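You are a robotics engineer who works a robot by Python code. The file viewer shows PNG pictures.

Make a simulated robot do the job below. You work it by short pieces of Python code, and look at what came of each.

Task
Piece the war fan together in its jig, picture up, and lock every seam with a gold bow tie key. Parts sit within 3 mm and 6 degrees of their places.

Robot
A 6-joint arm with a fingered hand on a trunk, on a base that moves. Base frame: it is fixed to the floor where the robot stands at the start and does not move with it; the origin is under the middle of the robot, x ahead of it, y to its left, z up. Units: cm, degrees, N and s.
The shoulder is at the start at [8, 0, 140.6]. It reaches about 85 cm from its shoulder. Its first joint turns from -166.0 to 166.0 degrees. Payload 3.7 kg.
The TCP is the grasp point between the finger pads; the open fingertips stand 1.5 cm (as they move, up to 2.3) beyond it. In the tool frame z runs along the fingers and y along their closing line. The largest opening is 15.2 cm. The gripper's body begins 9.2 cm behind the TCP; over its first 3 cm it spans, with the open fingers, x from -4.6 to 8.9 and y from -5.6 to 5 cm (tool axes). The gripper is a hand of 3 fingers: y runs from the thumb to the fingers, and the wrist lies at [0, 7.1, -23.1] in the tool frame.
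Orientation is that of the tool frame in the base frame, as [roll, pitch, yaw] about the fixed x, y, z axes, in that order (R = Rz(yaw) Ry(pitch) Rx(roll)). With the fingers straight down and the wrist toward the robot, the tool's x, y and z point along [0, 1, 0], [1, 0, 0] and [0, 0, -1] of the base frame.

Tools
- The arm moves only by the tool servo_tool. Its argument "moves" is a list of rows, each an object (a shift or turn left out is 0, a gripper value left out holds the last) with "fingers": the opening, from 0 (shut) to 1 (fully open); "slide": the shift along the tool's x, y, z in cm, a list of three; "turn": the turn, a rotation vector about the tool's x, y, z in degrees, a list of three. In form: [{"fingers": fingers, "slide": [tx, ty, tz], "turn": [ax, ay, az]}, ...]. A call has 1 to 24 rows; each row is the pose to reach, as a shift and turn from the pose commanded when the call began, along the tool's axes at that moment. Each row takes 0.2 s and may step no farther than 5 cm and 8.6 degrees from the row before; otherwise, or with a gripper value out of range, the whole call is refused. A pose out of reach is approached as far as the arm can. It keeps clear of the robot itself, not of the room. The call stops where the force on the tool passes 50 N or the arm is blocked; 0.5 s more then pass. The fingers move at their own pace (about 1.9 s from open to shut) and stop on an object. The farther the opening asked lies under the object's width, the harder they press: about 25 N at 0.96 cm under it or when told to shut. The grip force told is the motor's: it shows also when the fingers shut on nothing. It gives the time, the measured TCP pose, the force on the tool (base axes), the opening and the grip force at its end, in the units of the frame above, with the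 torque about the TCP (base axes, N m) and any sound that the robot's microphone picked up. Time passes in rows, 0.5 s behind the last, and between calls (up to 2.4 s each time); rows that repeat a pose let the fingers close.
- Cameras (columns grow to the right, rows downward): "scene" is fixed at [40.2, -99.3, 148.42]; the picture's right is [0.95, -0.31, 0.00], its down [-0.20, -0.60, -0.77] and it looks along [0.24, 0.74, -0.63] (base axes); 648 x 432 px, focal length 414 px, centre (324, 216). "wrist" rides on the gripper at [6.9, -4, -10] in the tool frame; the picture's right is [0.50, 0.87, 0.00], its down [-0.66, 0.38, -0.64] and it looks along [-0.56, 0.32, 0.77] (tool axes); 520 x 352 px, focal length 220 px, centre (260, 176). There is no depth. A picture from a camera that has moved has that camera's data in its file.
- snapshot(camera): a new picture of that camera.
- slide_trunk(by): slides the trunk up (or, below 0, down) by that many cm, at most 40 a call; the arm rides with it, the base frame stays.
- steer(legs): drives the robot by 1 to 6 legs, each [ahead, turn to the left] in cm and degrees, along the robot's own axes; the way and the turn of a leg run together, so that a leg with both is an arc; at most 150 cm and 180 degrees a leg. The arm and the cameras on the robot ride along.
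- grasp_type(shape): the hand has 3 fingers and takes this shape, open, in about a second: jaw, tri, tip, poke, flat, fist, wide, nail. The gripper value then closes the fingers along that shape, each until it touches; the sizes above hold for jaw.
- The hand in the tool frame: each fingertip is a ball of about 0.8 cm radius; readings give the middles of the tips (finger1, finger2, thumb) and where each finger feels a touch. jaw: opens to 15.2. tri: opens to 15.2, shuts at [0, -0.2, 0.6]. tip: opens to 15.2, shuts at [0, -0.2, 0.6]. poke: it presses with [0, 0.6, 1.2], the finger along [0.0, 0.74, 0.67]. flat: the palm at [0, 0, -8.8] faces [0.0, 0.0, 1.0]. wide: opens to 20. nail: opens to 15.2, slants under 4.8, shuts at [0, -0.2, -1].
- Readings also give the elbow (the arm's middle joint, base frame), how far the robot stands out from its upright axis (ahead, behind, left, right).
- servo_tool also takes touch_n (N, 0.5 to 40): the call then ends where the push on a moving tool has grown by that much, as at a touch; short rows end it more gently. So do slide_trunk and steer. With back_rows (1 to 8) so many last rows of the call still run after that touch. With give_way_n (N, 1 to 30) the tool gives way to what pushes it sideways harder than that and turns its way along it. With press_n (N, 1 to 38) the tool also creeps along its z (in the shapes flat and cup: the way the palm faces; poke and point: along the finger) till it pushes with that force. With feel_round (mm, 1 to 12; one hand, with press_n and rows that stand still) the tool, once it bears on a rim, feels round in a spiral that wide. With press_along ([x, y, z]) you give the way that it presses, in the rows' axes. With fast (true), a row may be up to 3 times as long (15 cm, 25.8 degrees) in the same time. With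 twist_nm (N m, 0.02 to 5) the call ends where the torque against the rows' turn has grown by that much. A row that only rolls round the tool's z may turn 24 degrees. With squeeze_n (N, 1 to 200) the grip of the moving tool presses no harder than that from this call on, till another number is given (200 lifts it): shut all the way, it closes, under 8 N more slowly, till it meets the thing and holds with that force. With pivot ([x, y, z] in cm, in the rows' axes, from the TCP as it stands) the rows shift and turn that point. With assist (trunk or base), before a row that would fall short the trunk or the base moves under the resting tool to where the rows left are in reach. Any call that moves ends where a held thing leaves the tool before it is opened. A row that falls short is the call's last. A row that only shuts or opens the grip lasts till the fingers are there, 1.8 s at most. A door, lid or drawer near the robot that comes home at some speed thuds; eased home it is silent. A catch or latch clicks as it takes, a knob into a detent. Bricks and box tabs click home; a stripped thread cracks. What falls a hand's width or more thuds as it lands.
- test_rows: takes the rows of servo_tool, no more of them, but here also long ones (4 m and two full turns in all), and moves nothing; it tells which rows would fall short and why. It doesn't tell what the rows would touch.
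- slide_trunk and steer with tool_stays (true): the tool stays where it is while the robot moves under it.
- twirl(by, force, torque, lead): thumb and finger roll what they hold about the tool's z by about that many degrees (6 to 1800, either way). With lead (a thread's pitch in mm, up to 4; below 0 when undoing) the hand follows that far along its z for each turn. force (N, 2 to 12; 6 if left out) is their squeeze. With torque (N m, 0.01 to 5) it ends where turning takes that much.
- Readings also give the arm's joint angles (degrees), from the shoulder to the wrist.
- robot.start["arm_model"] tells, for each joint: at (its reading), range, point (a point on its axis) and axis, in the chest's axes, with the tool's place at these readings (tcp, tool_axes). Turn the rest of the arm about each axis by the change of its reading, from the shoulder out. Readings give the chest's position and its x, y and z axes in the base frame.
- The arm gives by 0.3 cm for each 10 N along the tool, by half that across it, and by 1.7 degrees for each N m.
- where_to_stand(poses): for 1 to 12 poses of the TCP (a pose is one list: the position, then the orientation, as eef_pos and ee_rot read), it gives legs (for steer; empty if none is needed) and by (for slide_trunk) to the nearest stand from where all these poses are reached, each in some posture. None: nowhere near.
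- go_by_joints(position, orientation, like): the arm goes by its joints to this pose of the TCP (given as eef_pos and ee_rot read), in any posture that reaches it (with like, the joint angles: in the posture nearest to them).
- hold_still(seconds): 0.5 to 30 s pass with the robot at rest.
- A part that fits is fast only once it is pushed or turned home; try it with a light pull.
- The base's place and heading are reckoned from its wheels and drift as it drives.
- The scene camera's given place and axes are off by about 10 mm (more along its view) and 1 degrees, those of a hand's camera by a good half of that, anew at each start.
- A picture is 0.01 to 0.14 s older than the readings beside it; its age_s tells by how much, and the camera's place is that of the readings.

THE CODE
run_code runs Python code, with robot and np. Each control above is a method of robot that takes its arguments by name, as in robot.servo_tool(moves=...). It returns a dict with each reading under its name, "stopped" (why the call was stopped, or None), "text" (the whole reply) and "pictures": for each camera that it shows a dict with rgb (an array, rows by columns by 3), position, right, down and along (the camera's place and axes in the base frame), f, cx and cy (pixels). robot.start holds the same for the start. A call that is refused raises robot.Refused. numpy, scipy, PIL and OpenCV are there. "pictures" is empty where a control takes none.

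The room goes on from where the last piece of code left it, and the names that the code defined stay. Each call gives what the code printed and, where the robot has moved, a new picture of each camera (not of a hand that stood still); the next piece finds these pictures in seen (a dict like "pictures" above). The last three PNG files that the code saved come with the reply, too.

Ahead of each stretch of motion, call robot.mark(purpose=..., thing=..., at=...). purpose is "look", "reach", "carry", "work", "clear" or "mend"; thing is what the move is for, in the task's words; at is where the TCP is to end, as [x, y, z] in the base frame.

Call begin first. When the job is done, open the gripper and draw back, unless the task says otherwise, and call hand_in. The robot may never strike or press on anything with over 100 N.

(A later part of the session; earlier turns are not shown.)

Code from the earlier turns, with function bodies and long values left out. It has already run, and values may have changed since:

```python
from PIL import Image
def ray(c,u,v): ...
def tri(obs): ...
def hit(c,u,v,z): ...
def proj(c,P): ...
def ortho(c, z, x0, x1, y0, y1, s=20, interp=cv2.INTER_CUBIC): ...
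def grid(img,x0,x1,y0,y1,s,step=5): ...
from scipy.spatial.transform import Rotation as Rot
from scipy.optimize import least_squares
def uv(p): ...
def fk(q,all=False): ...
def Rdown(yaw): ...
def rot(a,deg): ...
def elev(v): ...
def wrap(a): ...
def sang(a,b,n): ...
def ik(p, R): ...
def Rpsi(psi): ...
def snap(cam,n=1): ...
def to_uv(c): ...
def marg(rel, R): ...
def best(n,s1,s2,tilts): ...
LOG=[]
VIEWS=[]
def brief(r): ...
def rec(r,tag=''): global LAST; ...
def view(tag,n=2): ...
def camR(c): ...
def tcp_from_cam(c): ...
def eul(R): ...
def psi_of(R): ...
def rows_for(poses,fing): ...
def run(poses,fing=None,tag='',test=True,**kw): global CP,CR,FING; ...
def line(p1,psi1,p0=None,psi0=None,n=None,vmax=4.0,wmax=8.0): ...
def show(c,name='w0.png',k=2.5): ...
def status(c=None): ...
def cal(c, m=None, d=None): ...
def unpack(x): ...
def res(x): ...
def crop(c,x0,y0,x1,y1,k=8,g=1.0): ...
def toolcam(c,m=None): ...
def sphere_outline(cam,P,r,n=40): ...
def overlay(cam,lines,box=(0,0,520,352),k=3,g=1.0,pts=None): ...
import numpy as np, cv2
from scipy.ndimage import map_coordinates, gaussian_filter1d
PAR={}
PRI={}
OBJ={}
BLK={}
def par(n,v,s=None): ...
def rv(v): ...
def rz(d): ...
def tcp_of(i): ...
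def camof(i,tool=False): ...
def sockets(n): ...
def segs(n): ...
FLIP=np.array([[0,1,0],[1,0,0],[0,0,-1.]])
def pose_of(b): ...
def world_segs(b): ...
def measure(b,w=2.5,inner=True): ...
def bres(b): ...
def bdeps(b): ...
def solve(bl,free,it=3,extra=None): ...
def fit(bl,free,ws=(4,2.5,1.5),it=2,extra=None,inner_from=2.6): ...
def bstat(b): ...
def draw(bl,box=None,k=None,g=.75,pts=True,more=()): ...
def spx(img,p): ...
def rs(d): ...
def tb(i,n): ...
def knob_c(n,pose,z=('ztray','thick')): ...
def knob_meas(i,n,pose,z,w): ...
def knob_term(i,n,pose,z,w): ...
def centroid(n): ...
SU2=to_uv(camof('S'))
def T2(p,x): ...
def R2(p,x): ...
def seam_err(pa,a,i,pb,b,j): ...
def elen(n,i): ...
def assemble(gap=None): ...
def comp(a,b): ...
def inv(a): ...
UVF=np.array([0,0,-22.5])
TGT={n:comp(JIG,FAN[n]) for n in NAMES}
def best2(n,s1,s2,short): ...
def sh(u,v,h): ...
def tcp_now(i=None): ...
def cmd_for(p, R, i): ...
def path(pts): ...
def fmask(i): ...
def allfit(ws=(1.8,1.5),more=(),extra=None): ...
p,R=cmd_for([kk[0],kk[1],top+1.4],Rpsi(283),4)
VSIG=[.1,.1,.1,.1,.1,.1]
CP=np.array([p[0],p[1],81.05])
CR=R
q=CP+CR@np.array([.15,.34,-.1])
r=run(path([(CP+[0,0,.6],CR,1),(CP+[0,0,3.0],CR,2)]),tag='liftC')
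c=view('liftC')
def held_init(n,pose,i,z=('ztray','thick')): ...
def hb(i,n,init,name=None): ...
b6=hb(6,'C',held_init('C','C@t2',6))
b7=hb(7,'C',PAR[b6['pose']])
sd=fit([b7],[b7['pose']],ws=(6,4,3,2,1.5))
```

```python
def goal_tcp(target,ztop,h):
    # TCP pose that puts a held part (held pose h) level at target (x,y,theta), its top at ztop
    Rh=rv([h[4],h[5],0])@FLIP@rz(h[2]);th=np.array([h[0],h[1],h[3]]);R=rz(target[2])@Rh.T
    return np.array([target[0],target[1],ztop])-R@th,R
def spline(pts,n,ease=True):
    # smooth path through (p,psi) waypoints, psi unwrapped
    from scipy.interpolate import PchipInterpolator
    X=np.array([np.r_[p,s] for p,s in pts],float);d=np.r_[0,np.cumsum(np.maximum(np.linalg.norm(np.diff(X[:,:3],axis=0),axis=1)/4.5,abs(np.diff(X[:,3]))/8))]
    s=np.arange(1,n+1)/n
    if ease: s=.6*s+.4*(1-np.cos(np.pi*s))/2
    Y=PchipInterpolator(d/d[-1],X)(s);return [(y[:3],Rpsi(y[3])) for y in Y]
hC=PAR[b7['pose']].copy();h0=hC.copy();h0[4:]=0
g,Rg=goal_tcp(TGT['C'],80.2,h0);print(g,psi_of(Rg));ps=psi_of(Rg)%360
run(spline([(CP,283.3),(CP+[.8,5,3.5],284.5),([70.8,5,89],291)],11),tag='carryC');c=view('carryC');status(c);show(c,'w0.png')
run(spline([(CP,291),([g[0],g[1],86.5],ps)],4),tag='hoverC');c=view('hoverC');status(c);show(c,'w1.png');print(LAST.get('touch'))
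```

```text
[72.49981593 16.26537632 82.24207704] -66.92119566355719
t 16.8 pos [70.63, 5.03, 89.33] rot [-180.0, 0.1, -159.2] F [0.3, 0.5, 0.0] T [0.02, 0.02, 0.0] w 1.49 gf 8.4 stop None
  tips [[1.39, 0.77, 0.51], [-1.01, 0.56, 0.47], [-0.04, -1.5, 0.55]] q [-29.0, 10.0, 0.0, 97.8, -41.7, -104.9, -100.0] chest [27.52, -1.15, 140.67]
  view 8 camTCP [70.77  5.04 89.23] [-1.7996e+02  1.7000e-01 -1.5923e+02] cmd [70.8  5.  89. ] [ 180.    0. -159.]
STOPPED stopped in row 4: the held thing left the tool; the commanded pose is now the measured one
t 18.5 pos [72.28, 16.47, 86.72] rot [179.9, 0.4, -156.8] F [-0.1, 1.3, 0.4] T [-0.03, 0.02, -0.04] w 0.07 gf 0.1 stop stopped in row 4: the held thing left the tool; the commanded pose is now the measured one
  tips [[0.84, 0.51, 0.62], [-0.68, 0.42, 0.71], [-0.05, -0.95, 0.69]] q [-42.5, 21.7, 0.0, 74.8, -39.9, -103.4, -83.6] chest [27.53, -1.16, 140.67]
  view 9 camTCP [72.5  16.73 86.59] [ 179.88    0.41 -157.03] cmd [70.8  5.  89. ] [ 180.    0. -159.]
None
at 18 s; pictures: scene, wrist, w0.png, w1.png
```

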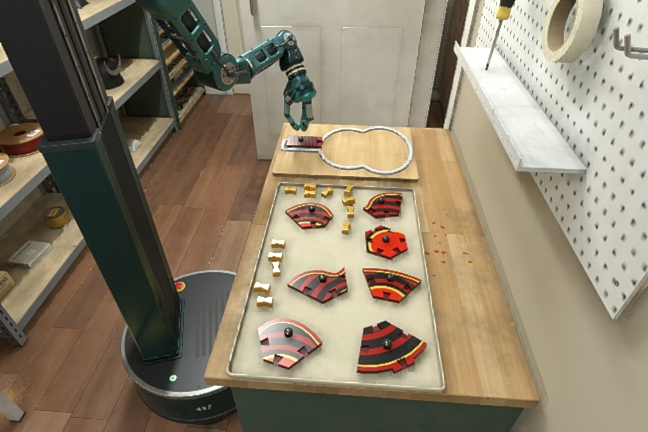

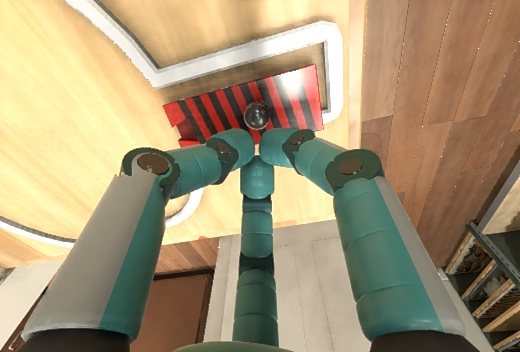

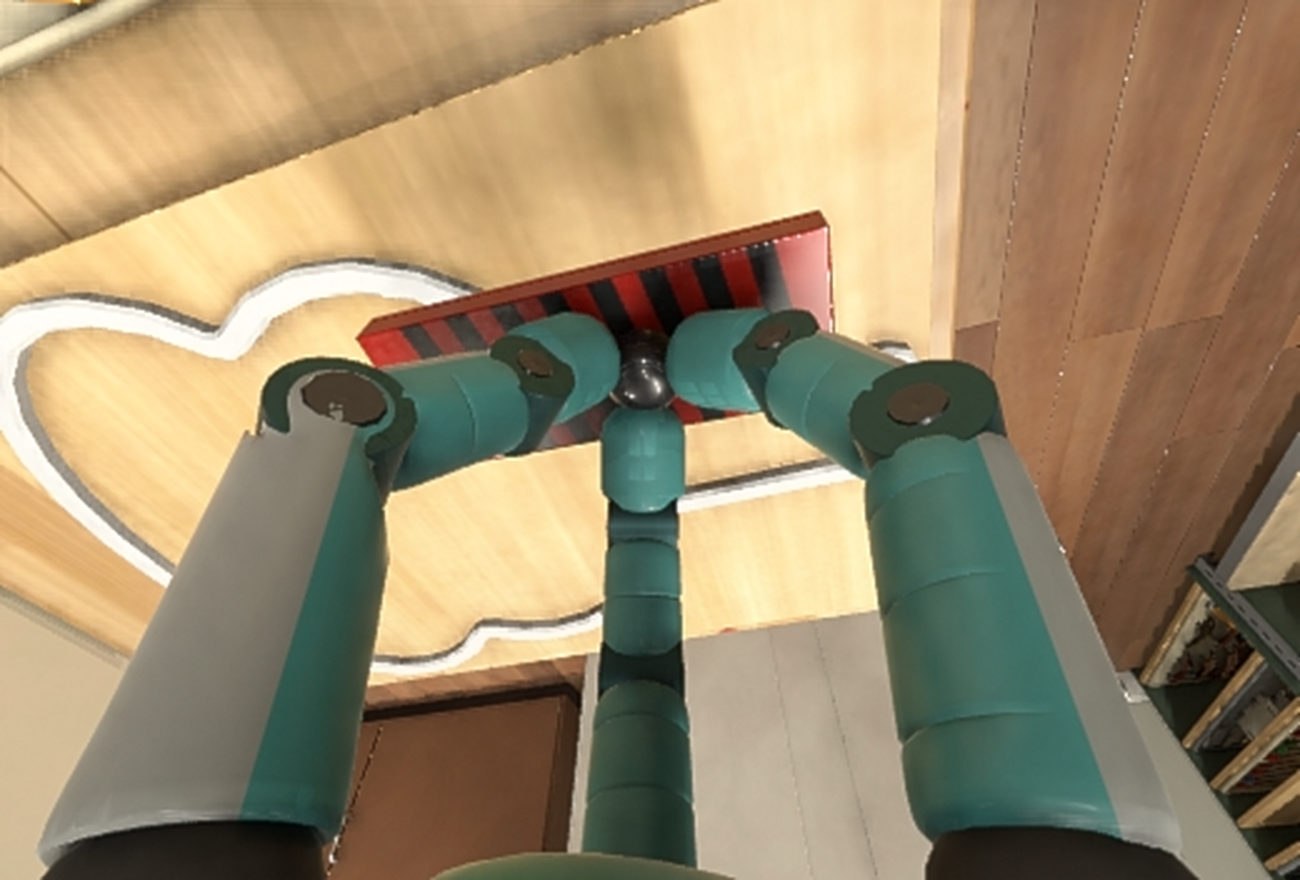

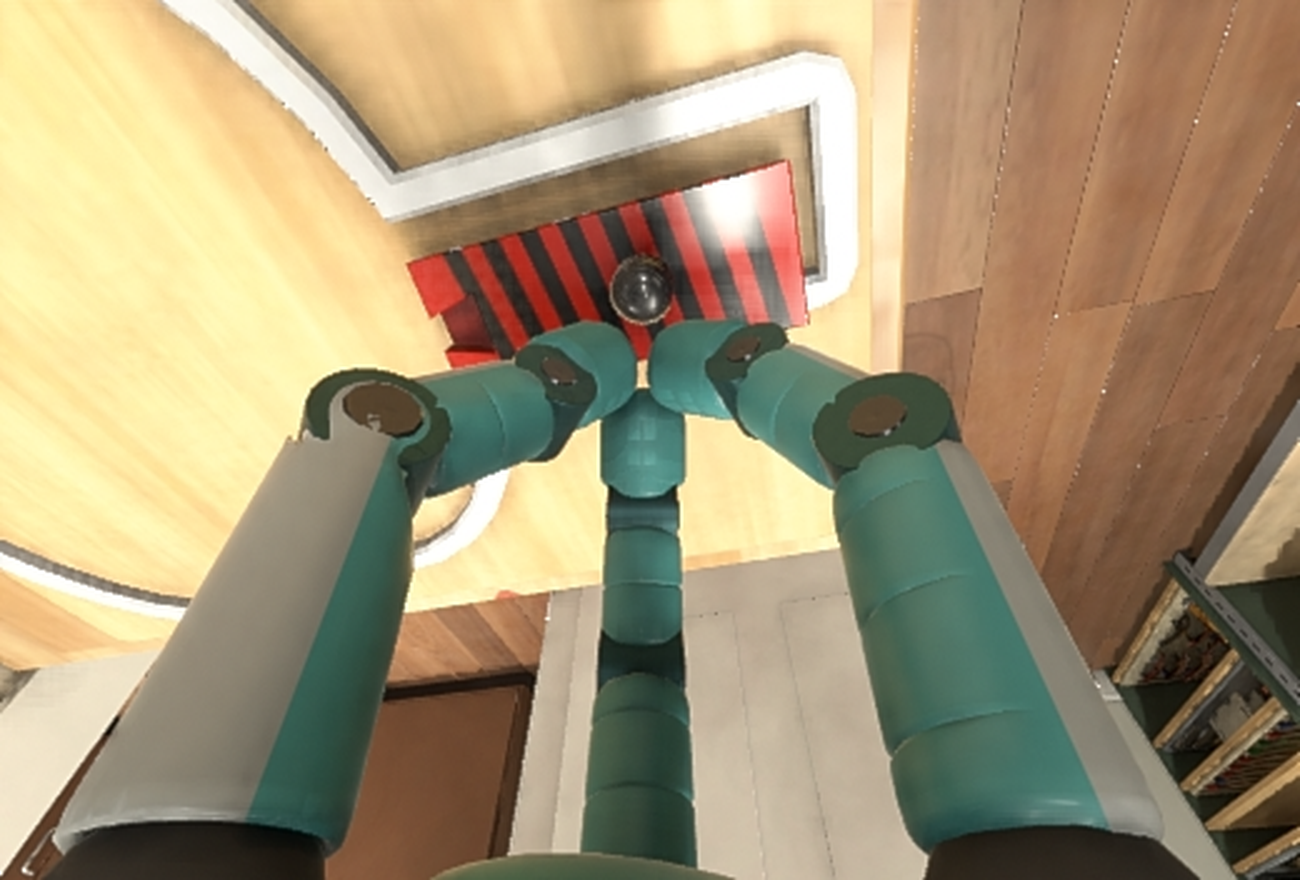

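```python
print(LOG[-2][1]['text']);print(LOG[-1][1]['text'])
b8=hb(8,'C',PAR[b7['pose']]);sd=fit([b8],[b8['pose']],ws=(4,3,2,1.5))
for b in (b6,b7,b8):
    R_,t_=pose_of(b);print(PAR[b['pose']].round(2),bstat(b),'knob base',(t_+R_@np.r_[PAR['K_C'],0]).round(2))
o=Image.new('RGB',(1440,1200))
for j,i in enumerate((6,7,8)): o.paste(crop(VIEWS[i],228,115,288,185,8,.6),(480*j,0))
o.paste(crop(VIEWS[9],226,85,286,155,8,.6),(0,600));o.paste(crop(VIEWS[5],235,115,295,185,8,.6),(480,600));o.paste(crop(VIEWS[4],205,125,265,195,8,.6),(960,600))
o.save('a.png')
S1=snap('scene',3);crop(S1,265,85,345,165,14,.7).save('b.png')
```

```text
time: 16.8
eef_pos: [70.63, 5.03, 89.33]
ee_rot: [-180.0, 0.1, -159.2]
wrist_force: [0.3, 0.5, 0.0]
torque: [0.02, 0.02, 0.0]
gripper_width: 1.49
grip_force: 8.4
shape: tip
fingertips: [[1.39, 0.77, 0.51], [-1.01, 0.56, 0.47], [-0.04, -1.5, 0.55]]
touch: [[0.92, 0.55, 0.84], [-0.47, 0.26, 0.78], [-0.07, -0.99, 0.82]]
joint angles: [-29.0, 10.0, 0.0, 97.8, -41.7, -104.9, -100.0]
elbow: [44.07, 1.49, 107.74]
joints allow a turn about the tool's z of: [10.0, -70.0]
trunk travel left (down, up): [-76.7, 7.3]
robot x, y, heading: [27.45, -1.37, -6.0]
stands out: [47.3, 26.8, 30.4, 30.4]
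chest position: [27.52, -1.15, 140.67]
chest axes: [[0.9945, -0.1045, 0.0], [0.1045, 0.9945, -0.0003], [0.0, 0.0003, 1.0]]
time: 18.5
eef_pos: [72.28, 16.47, 86.72]
ee_rot: [179.9, 0.4, -156.8]
wrist_force: [-0.1, 1.3, 0.4]
torque: [-0.03, 0.02, -0.04]
gripper_width: 0.07
grip_force: 0.1
shape: tip
fingertips: [[0.84, 0.51, 0.62], [-0.68, 0.42, 0.71], [-0.05, -0.95, 0.69]]
joint angles: [-42.5, 21.7, 0.0, 74.8, -39.9, -103.4, -83.6]
elbow: [48.48, 7.09, 109.95]
joints allow a turn about the tool's z of: [20.0, -80.0]
trunk travel left (down, up): [-76.7, 7.3]
robot x, y, heading: [27.45, -1.37, -6.0]
stands out: [47.7, 26.8, 34.8, 30.4]
chest position: [27.53, -1.16, 140.67]
chest axes: [[0.9945, -0.1045, -0.0001], [0.1045, 0.9945, -0.0003], [0.0001, 0.0003, 1.0]]
stopped in row 4: the held thing left the tool; the commanded pose is now the measured one
[   0.12   -0.37 -104.28    1.94   -0.      0.39] 6/C:n318,0.17 knob base [-0.14 -0.13  1.94]
[ 1.0000e-01 -3.2000e-01 -1.0452e+02  2.0400e+00 -1.1400e+00 -5.8000e-01] 7/C:n312,0.18 knob base [-0.16 -0.08  2.03]
[ 1.0000e-01 -3.3000e-01 -1.0449e+02  2.0500e+00 -1.4100e+00  2.7000e-01] 8/C:n317,0.18 knob base [-0.16 -0.09  2.05]
at 18 s; pictures: a.png, b.png
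```

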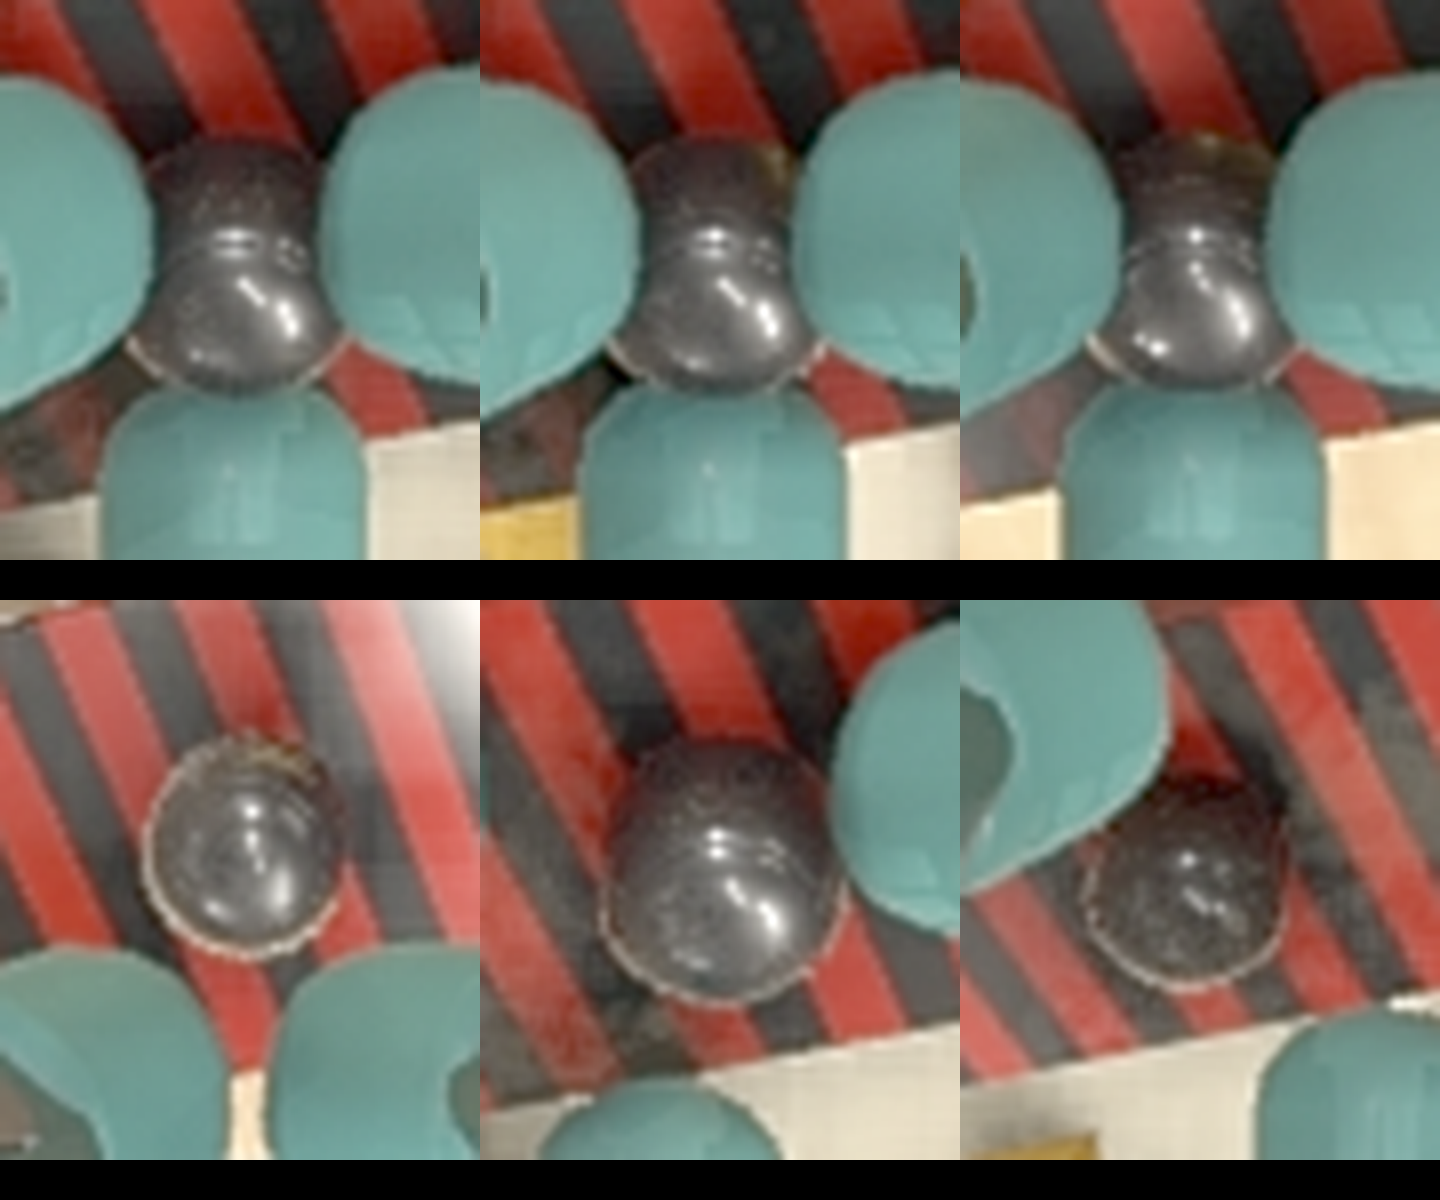

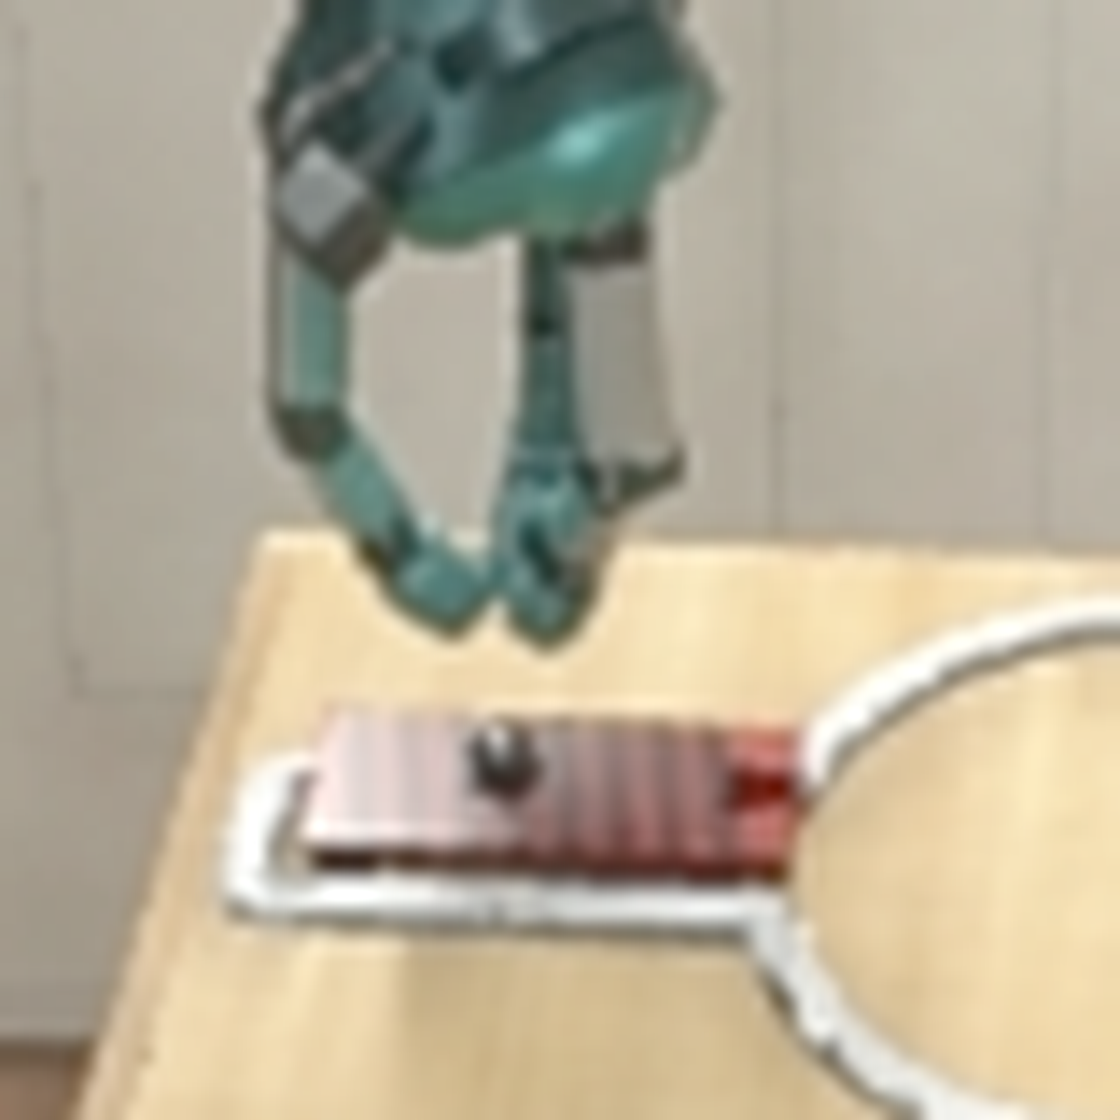

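```python
CP,CR=tcp_from_cam(VIEWS[9]);CP=np.array([72.42,16.6,86.62]);CR=Rot.from_euler('xyz',[179.9,.4,-156.95],degrees=True).as_matrix()
print(tri([(camof(8),237/2.5,359/2.5),(camof('S'),*proj(SU2,[81.7,31.8,79.8]))]))
print(tri([(camof(9),386/2.5,221/2.5),(camof('S'),*proj(SU2,[68.3,40.7,79.8]))]))
o=Image.new('RGB',(1300,1700))
o.paste(grid(ortho(to_uv(camof(8)),80,52,102,24,58,26,cv2.INTER_LANCZOS4),52,102,24,58,26,2),(0,0));o.paste(grid(ortho(to_uv(camof(9)),80,52,102,28,58,26,cv2.INTER_LANCZOS4),52,102,28,58,26,2),(0,900));o.save('a.png')
crop(VIEWS[9],130,5,360,155,6,1.6).save('b.png')
```

```text
(array([87.16001073, -2.45129609, 80.04896766]), [np.float64(0.2808481468659249), np.float64(0.2808481468659398)])
(array([77.89546646, 10.40383549, 80.3189434 ]), [np.float64(0.4165263154616321), np.float64(0.4165263154616146)])
at 18 s; pictures: a.png, b.png
```

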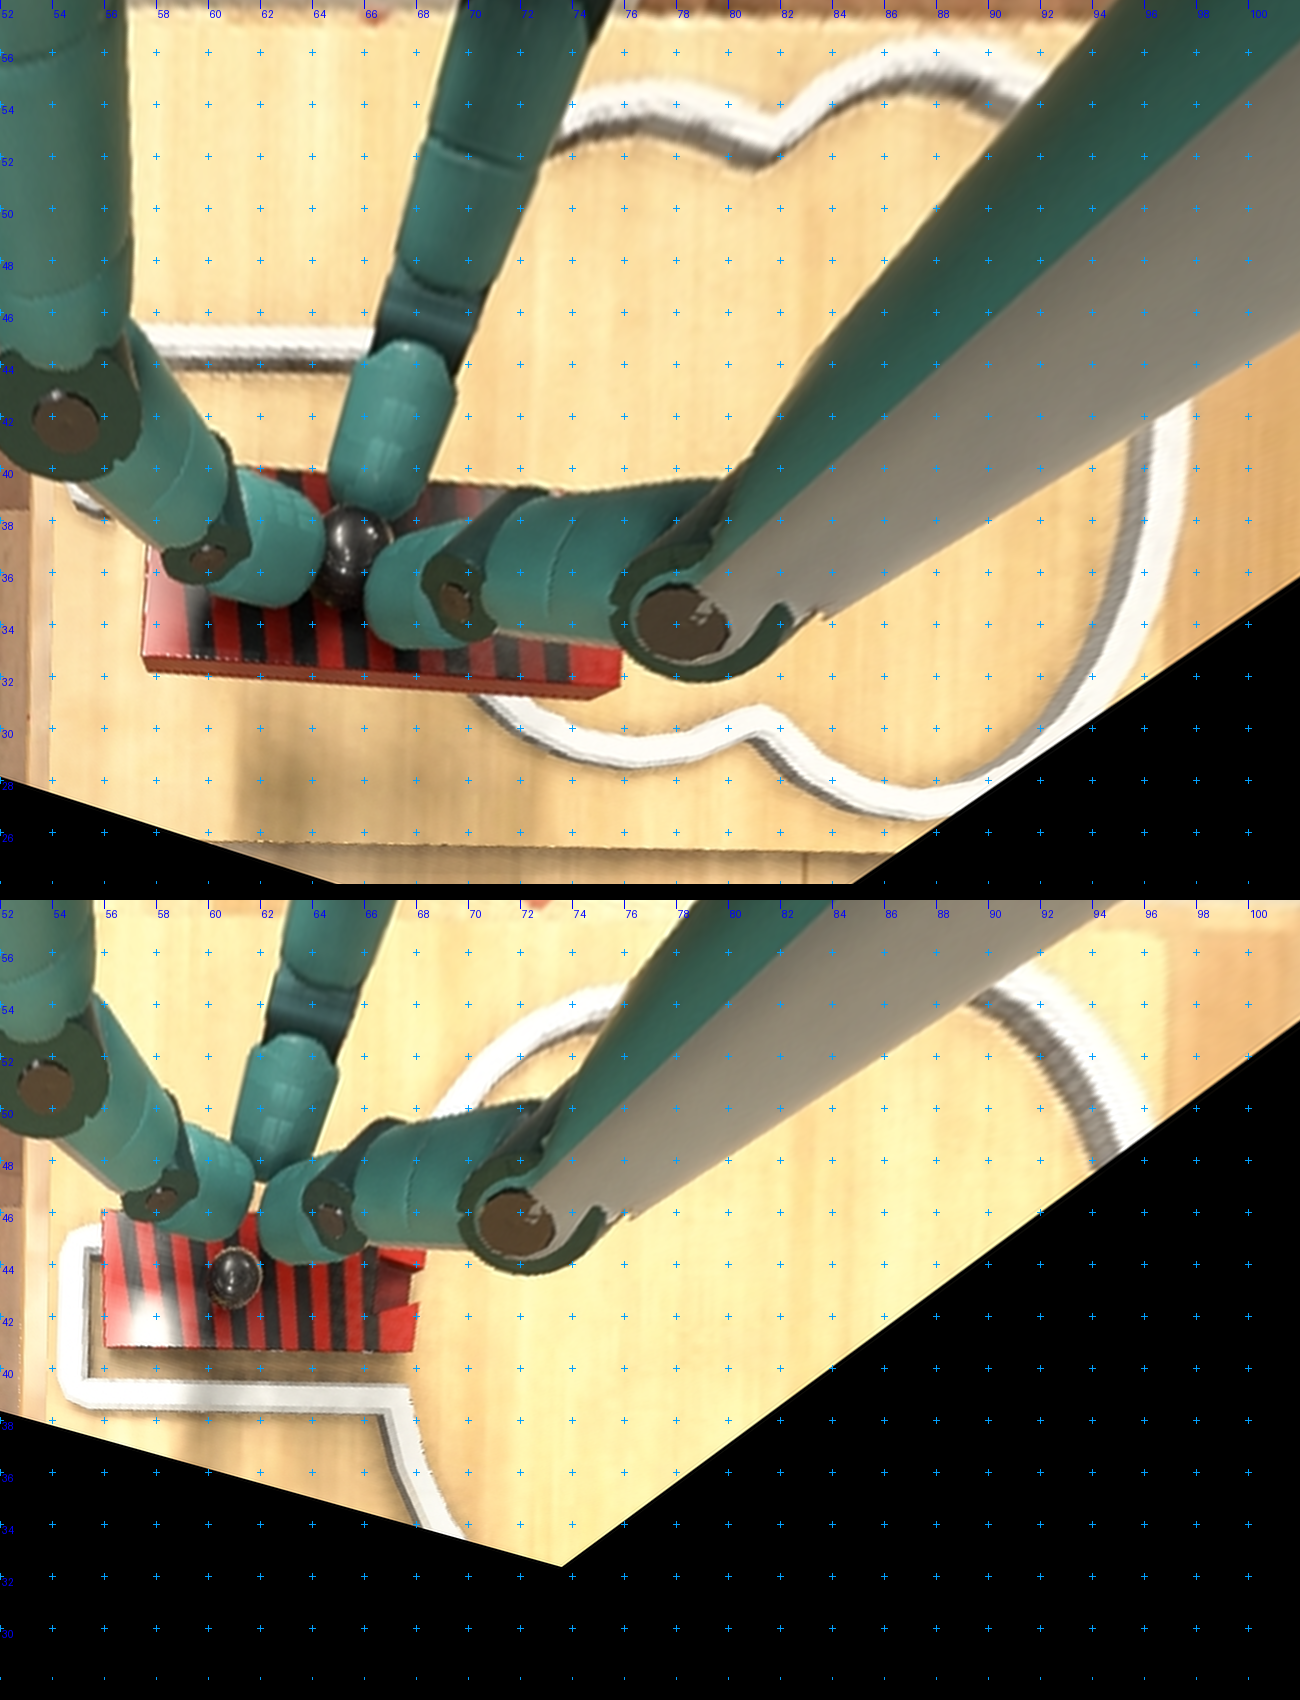

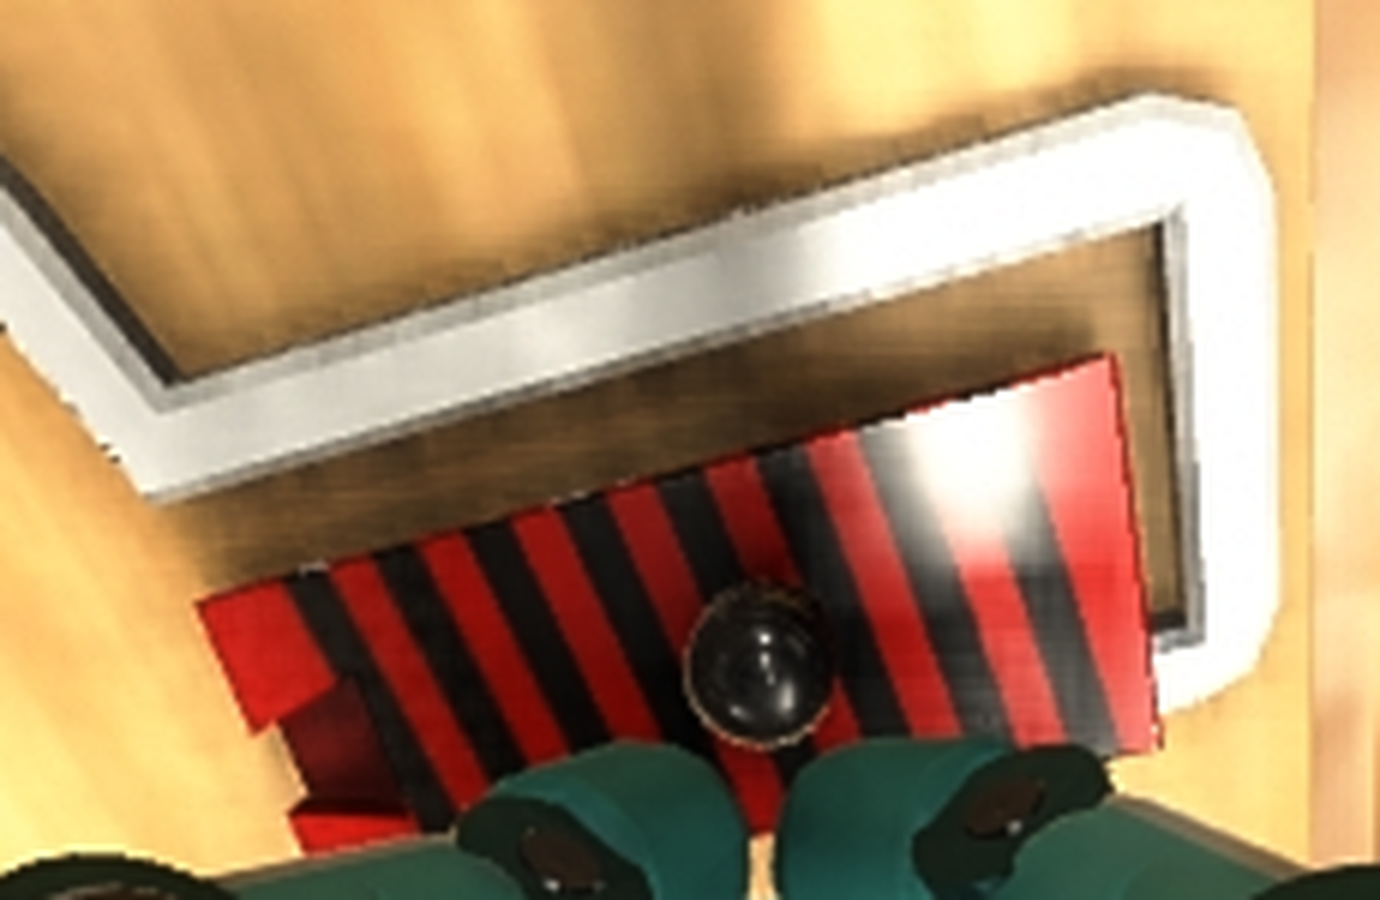

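```python
src2=r'''
def offs(Pl,d):
    e=np.roll(Pl,-1,0)-Pl;e/=np.linalg.norm(e,axis=1)[:,None];n=np.c_[e[:,1],-e[:,0]];n0=np.roll(n,1,0);m=n+n0
    return Pl+d*m/(1+(n*n0).sum(1))[:,None]
def jig_poly():
    h=PAR['V_J'].reshape(-1,2);return np.r_[h,(h*[1,-1])[::-1]]
def jig_segs(n):
    Pl=jig_poly();Wd,H,c=PAR['rim'];out=[]
    for d,z,inner in ((0,0,1),(0,H-c,1),(c,H,1),(Wd,0,0),(Wd,H-c,0),(Wd-c,H,0)):
        a=offs(Pl,d) if d else Pl;b=np.roll(a,-1,0)
        if inner: a,b=b,a
        out.append(np.c_[a,b,np.full(len(a),z),np.full(len(a),4)])
    return np.concatenate(out)
def profiles(img,q,nn,ts):
    X=q[:,None,:]+ts[None,:,None]*nn[:,None,:]-.5
    pr=np.stack([map_coordinates(img[...,ch],[X[...,1],X[...,0]],order=1,mode='nearest') for ch in range(3)],-1)
    return pr,gaussian_filter1d(pr,1.6,axis=1,order=1,mode='nearest')*4
def peaks(G,ts,w,thr):
    j=np.argmax(G*np.exp(-.5*(ts/(w*.8))**2)*(abs(ts)<=w),1);r=np.arange(len(G))
    for _ in range(4):
        j=np.clip(j,6,len(ts)-7);j=j+(G[r,j+1]>G[r,j]).astype(int)-((G[r,j-1]>G[r,j])&~(G[r,j+1]>G[r,j])).astype(int)
    j=np.clip(j,5,len(ts)-6);k=j[:,None]+np.arange(-5,6);g=G[r,j];ww=np.maximum(G[r[:,None],k]-.4*g[:,None],0)
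    t=(ww*ts[k]).sum(1)/np.maximum(ww.sum(1),1e-6);return t,(g>thr)&(abs(ts[j])<=w),j
def samples(cam,A,B,ks,up,mask,w,trim=1.5,step=1.5):
    a=proj(cam,A);bb=proj(cam,B);C=cam['position'];H,Wd=cam['rgb'].shape[:2];Q=[];Nn=[];Kk=[];Sg=[]
    for k in ks:
        if (A[k]-C)@cam['along']<2 or (B[k]-C)@cam['along']<2: continue
        L=np.linalg.norm(bb[k]-a[k])
        if L<2*trim+.3 or L>3000: continue
        out=np.cross(B[k]-A[k],up);out/=np.linalg.norm(out);mid=(A[k]+B[k])/2;tg=(bb[k]-a[k])/L;nn=np.array([-tg[1],tg[0]])
        if (proj(cam,mid+out*.05)-proj(cam,mid))@nn<0: nn=-nn
        n=max(1,int((L-2*trim)/step));s=(trim+(np.arange(n)+.5)*(L-2*trim)/n)/L;Q.append(a[k]+np.outer(s,bb[k]-a[k]));Nn.append(np.tile(nn,(n,1)));Kk.append(np.full(n,k))
    if not Q: return np.zeros((0,2)),np.zeros((0,2)),np.zeros(0,int)
    q,nn,kk=np.concatenate(Q),np.concatenate(Nn),np.concatenate(Kk)
    g=(q[:,0]>w+3)&(q[:,0]<Wd-w-3)&(q[:,1]>w+2)&(q[:,1]<H-w-3);q,nn,kk=q[g],nn[g],kk[g]
    g=~mask[q[:,1].astype(int),q[:,0].astype(int)];return q[g],nn[g],kk[g]
def prism_mask(cam,b,grow=2):
    m=np.zeros(cam['rgb'].shape[:2],np.uint8);R,t=pose_of(b)
    if b.get('tool'):
        tt,Rt=tcp_of(b['view']);t=tt+Rt@t;R=Rt@R
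    Vx,th=(keypoly(),PAR['key'][3]) if b['obj']=='K' else (PAR['V_'+b['obj']].reshape(-1,2),PAR['thick'][0])
    T=np.c_[Vx,np.zeros(len(Vx))]@R.T+t;Bm=T-R[:,2]*th
    if ((np.r_[T,Bm]-cam['position'])@cam['along']).min()<1: return m>0
    a,c=proj(cam,T),proj(cam,Bm);f=lambda x:np.round((x-.5)*8).astype(np.int32)
    cv2.fillPoly(m,[f(a)],1,shift=3)
    for k in range(len(a)): cv2.fillPoly(m,[f(np.array([a[k-1],a[k],c[k],c[k-1]]))],1,shift=3)
    if grow: m=cv2.dilate(m,cv2.getStructuringElement(cv2.MORPH_ELLIPSE,(2*grow+1,2*grow+1)))
    return m>0
def others(b): return [o for o in BLK.values() if o['view']==b['view'] and o is not b and o['obj']!='J']
def measure_jig(b,w):
    cam=camof(b['view']);A,B,ty,R,t=world_segs(b);N=len(A)//6;C=cam['position'];ks=[];mask=fmask(b['view']).copy()
    for o in others(b): mask|=prism_mask(cam,o,2)
    for side in (0,1):
        for k in range(N):
            c=[(3*side+l)*N+k for l in range(3)];out=np.cross(B[c[0]]-A[c[0]],[0,0,1.]);out/=np.linalg.norm(out)
            if side==1 and b.get('inner_only'): continue
            ks.append(c[int(np.argmax([((A[j]-C)@out)/(C[2]-A[j][2]) for j in c]))])
    q,nn,kk=samples(cam,A,B,ks,np.array([0,0,1.]),mask,w,1.0,2.)
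    if not len(q): b['I']=np.zeros(0,int);b['PX']=np.zeros((0,2));b['WT']=np.zeros(0);return
    Pl=offs(jig_poly(),PAR['rim'][0]);cor=np.c_[Pl[[0,-1]],[0,0]]@R.T+t
    ts=np.arange(-w-2,w+2.01,.25);pr,gr=profiles(cam['rgb'].astype(np.float32),q,nn,ts)
    tt,ok,j=peaks(gr[...,0]-gr[...,2],ts,w,9)
    D=cam['along']+np.outer((q[:,0]-cam['cx'])/cam['f'],cam['right'])+np.outer((q[:,1]-cam['cy'])/cam['f'],cam['down']);D/=np.linalg.norm(D,axis=1)[:,None]
    for p in cor: ok&=~((np.linalg.norm(np.cross(D,p-C),axis=1)<1.3)&(kk>=3*N))
    r=np.arange(len(q));outc=pr[r,np.minimum(j+7,len(ts)-1)];ok&=outc[:,1]>outc[:,0]*.6
    b['I']=kk[ok];b['PX']=(q+nn*tt[:,None])[ok];b['WT']=np.full(ok.sum(),.8)
if 'measure0' not in globals(): measure0=measure
def measure(b,w=2.5,inner=True):
    if b['obj']=='J': return measure_jig(b,w)
    return measure0(b,w,inner)
'''
exec(src2)
OBJ['J']=dict(fn=jig_segs,deps=['V_J','rim'],se=[])
par('rim',[1.15,.8,.15],[.3,.3,.03]);par('zjig',[79.3],1)
J0=comp(UVF,np.array([55.3,42.05,-1.0]));Jl=np.array([55.3,42.05,-1.0])
pts=np.array([(67.8,39.3),(68.4,37),(69.3,34.8),(70.6,32.9),(72,31.4),(73.8,30.3),(75.6,29.8),(77.6,29.8),(79.5,30.3),(81.2,30.95),(82.3,29.9),(84,28.6),(86,27.8),(88,27.75),(90,28.4),(92,29.9),(93.7,32),(95.2,34.8),(96,38),(96.35,40.3)])
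h=T2(inv(Jl),pts);h[0,1]=-2.45
par('V_J',np.r_[[[0,-2.45]],h],.25);par('J@j',J0,[1,1,2])
def jb(i): return BLK.setdefault((i,'J@j'),dict(view=i,obj='J',pose='J@j',z=['zjig']))
# leaning handle
cam=camof(9);vC=PAR['V_C'].reshape(-1,2);img={0:(130+1112/6,5+353/6),1:(130+196/6,5+604/6),3:(130+1163/6,5+748/6)}
par('C@lean',[72.5,17,10,.3,0,0],[2,2,10,2,20,20]);bl_=BLK[(9,'C@lean')]=dict(view=9,obj='C',pose='C@lean',z=['zjig','thick'],nobottom=True,mixed=True)
def f(x):
    PAR['C@lean'][:]=x;R_,t_=pose_of(bl_);return np.r_[np.ravel([proj(cam,t_+R_@np.r_[vC[k],0])-img[k] for k in img]),(x[3:]-[.4,10,-4])*[.5,.03,.03]]
s=least_squares(f,PAR['C@lean'].copy());f(s.x);PRI['C@lean']=(s.x.copy(),np.array([1,1,5,1,10,10.]))
fit([bl_],['C@lean'],ws=(2.5,1.5));print(PAR['C@lean'].round(2),bstat(bl_))
bj=[jb(i) for i in (8,9,2,7,'S')]
for i in (8,9): tcp_of(i)
fit(bj[:2],['J@j','zjig'],ws=(6,4),it=3)
sd=fit(bj[:2],['J@j','zjig','V_J','rim','v8','v9'],ws=(4,3,2,1.5));
for k in ['J@j','zjig','rim','v8','v9']: print(k,PAR[k].round(2),sd[k].round(2))
print(PAR['V_J'].reshape(-1,2).round(2)[:3],[bstat(b) for b in bj[:2]])
def drawj(i,box=(0,0,520,300),k=3):
    b=jb(i);cam=camof(i);A,B,ty,R,t=world_segs(b);L=[(np.array([A[j],B[j]]),(255,0,255)) for j in set(b['I'])];P_=list(b['PX'])
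    for o in others(b):
        if 'PX' in o and len(o['I']):
            A,B,ty,R,t=world_segs(o)
            if o.get('tool'): tt,Rt=tcp_of(i);A=A@Rt.T+tt;B=B@Rt.T+tt
            L+=[(np.array([A[j],B[j]]),(0,255,255)) for j in set(o['I'])];P_+=list(o['PX'])
    return overlay(cam,L,box,k,.9,P_ if P_ else None)
drawj(8).save('a.png');drawj(9).save('b.png')
```

```text
[72.53 16.    9.68  0.61  6.43  3.19] 9/C:n197,0.56
J@j [ 67.17  17.6  -23.43] [0.13 0.08 0.09]
zjig [79.44] [0.1]
rim [1.12 0.82 0.17] [0.01 0.02 0.03]
v8 [-0.07  0.04  0.03 -0.05  0.05 -0.  ] [0.08 0.08 0.08 0.08 0.07 0.08]
v9 [ 0.07 -0.03 -0.03  0.    0.04  0.02] [0.08 0.08 0.08 0.09 0.08 0.08]
[[ 0.12 -2.38]
 [12.41 -2.41]
 [13.12 -5.2 ]] ['8/J:n364,0.22', '9/J:n391,0.22']
at 18 s; pictures: a.png, b.png
```

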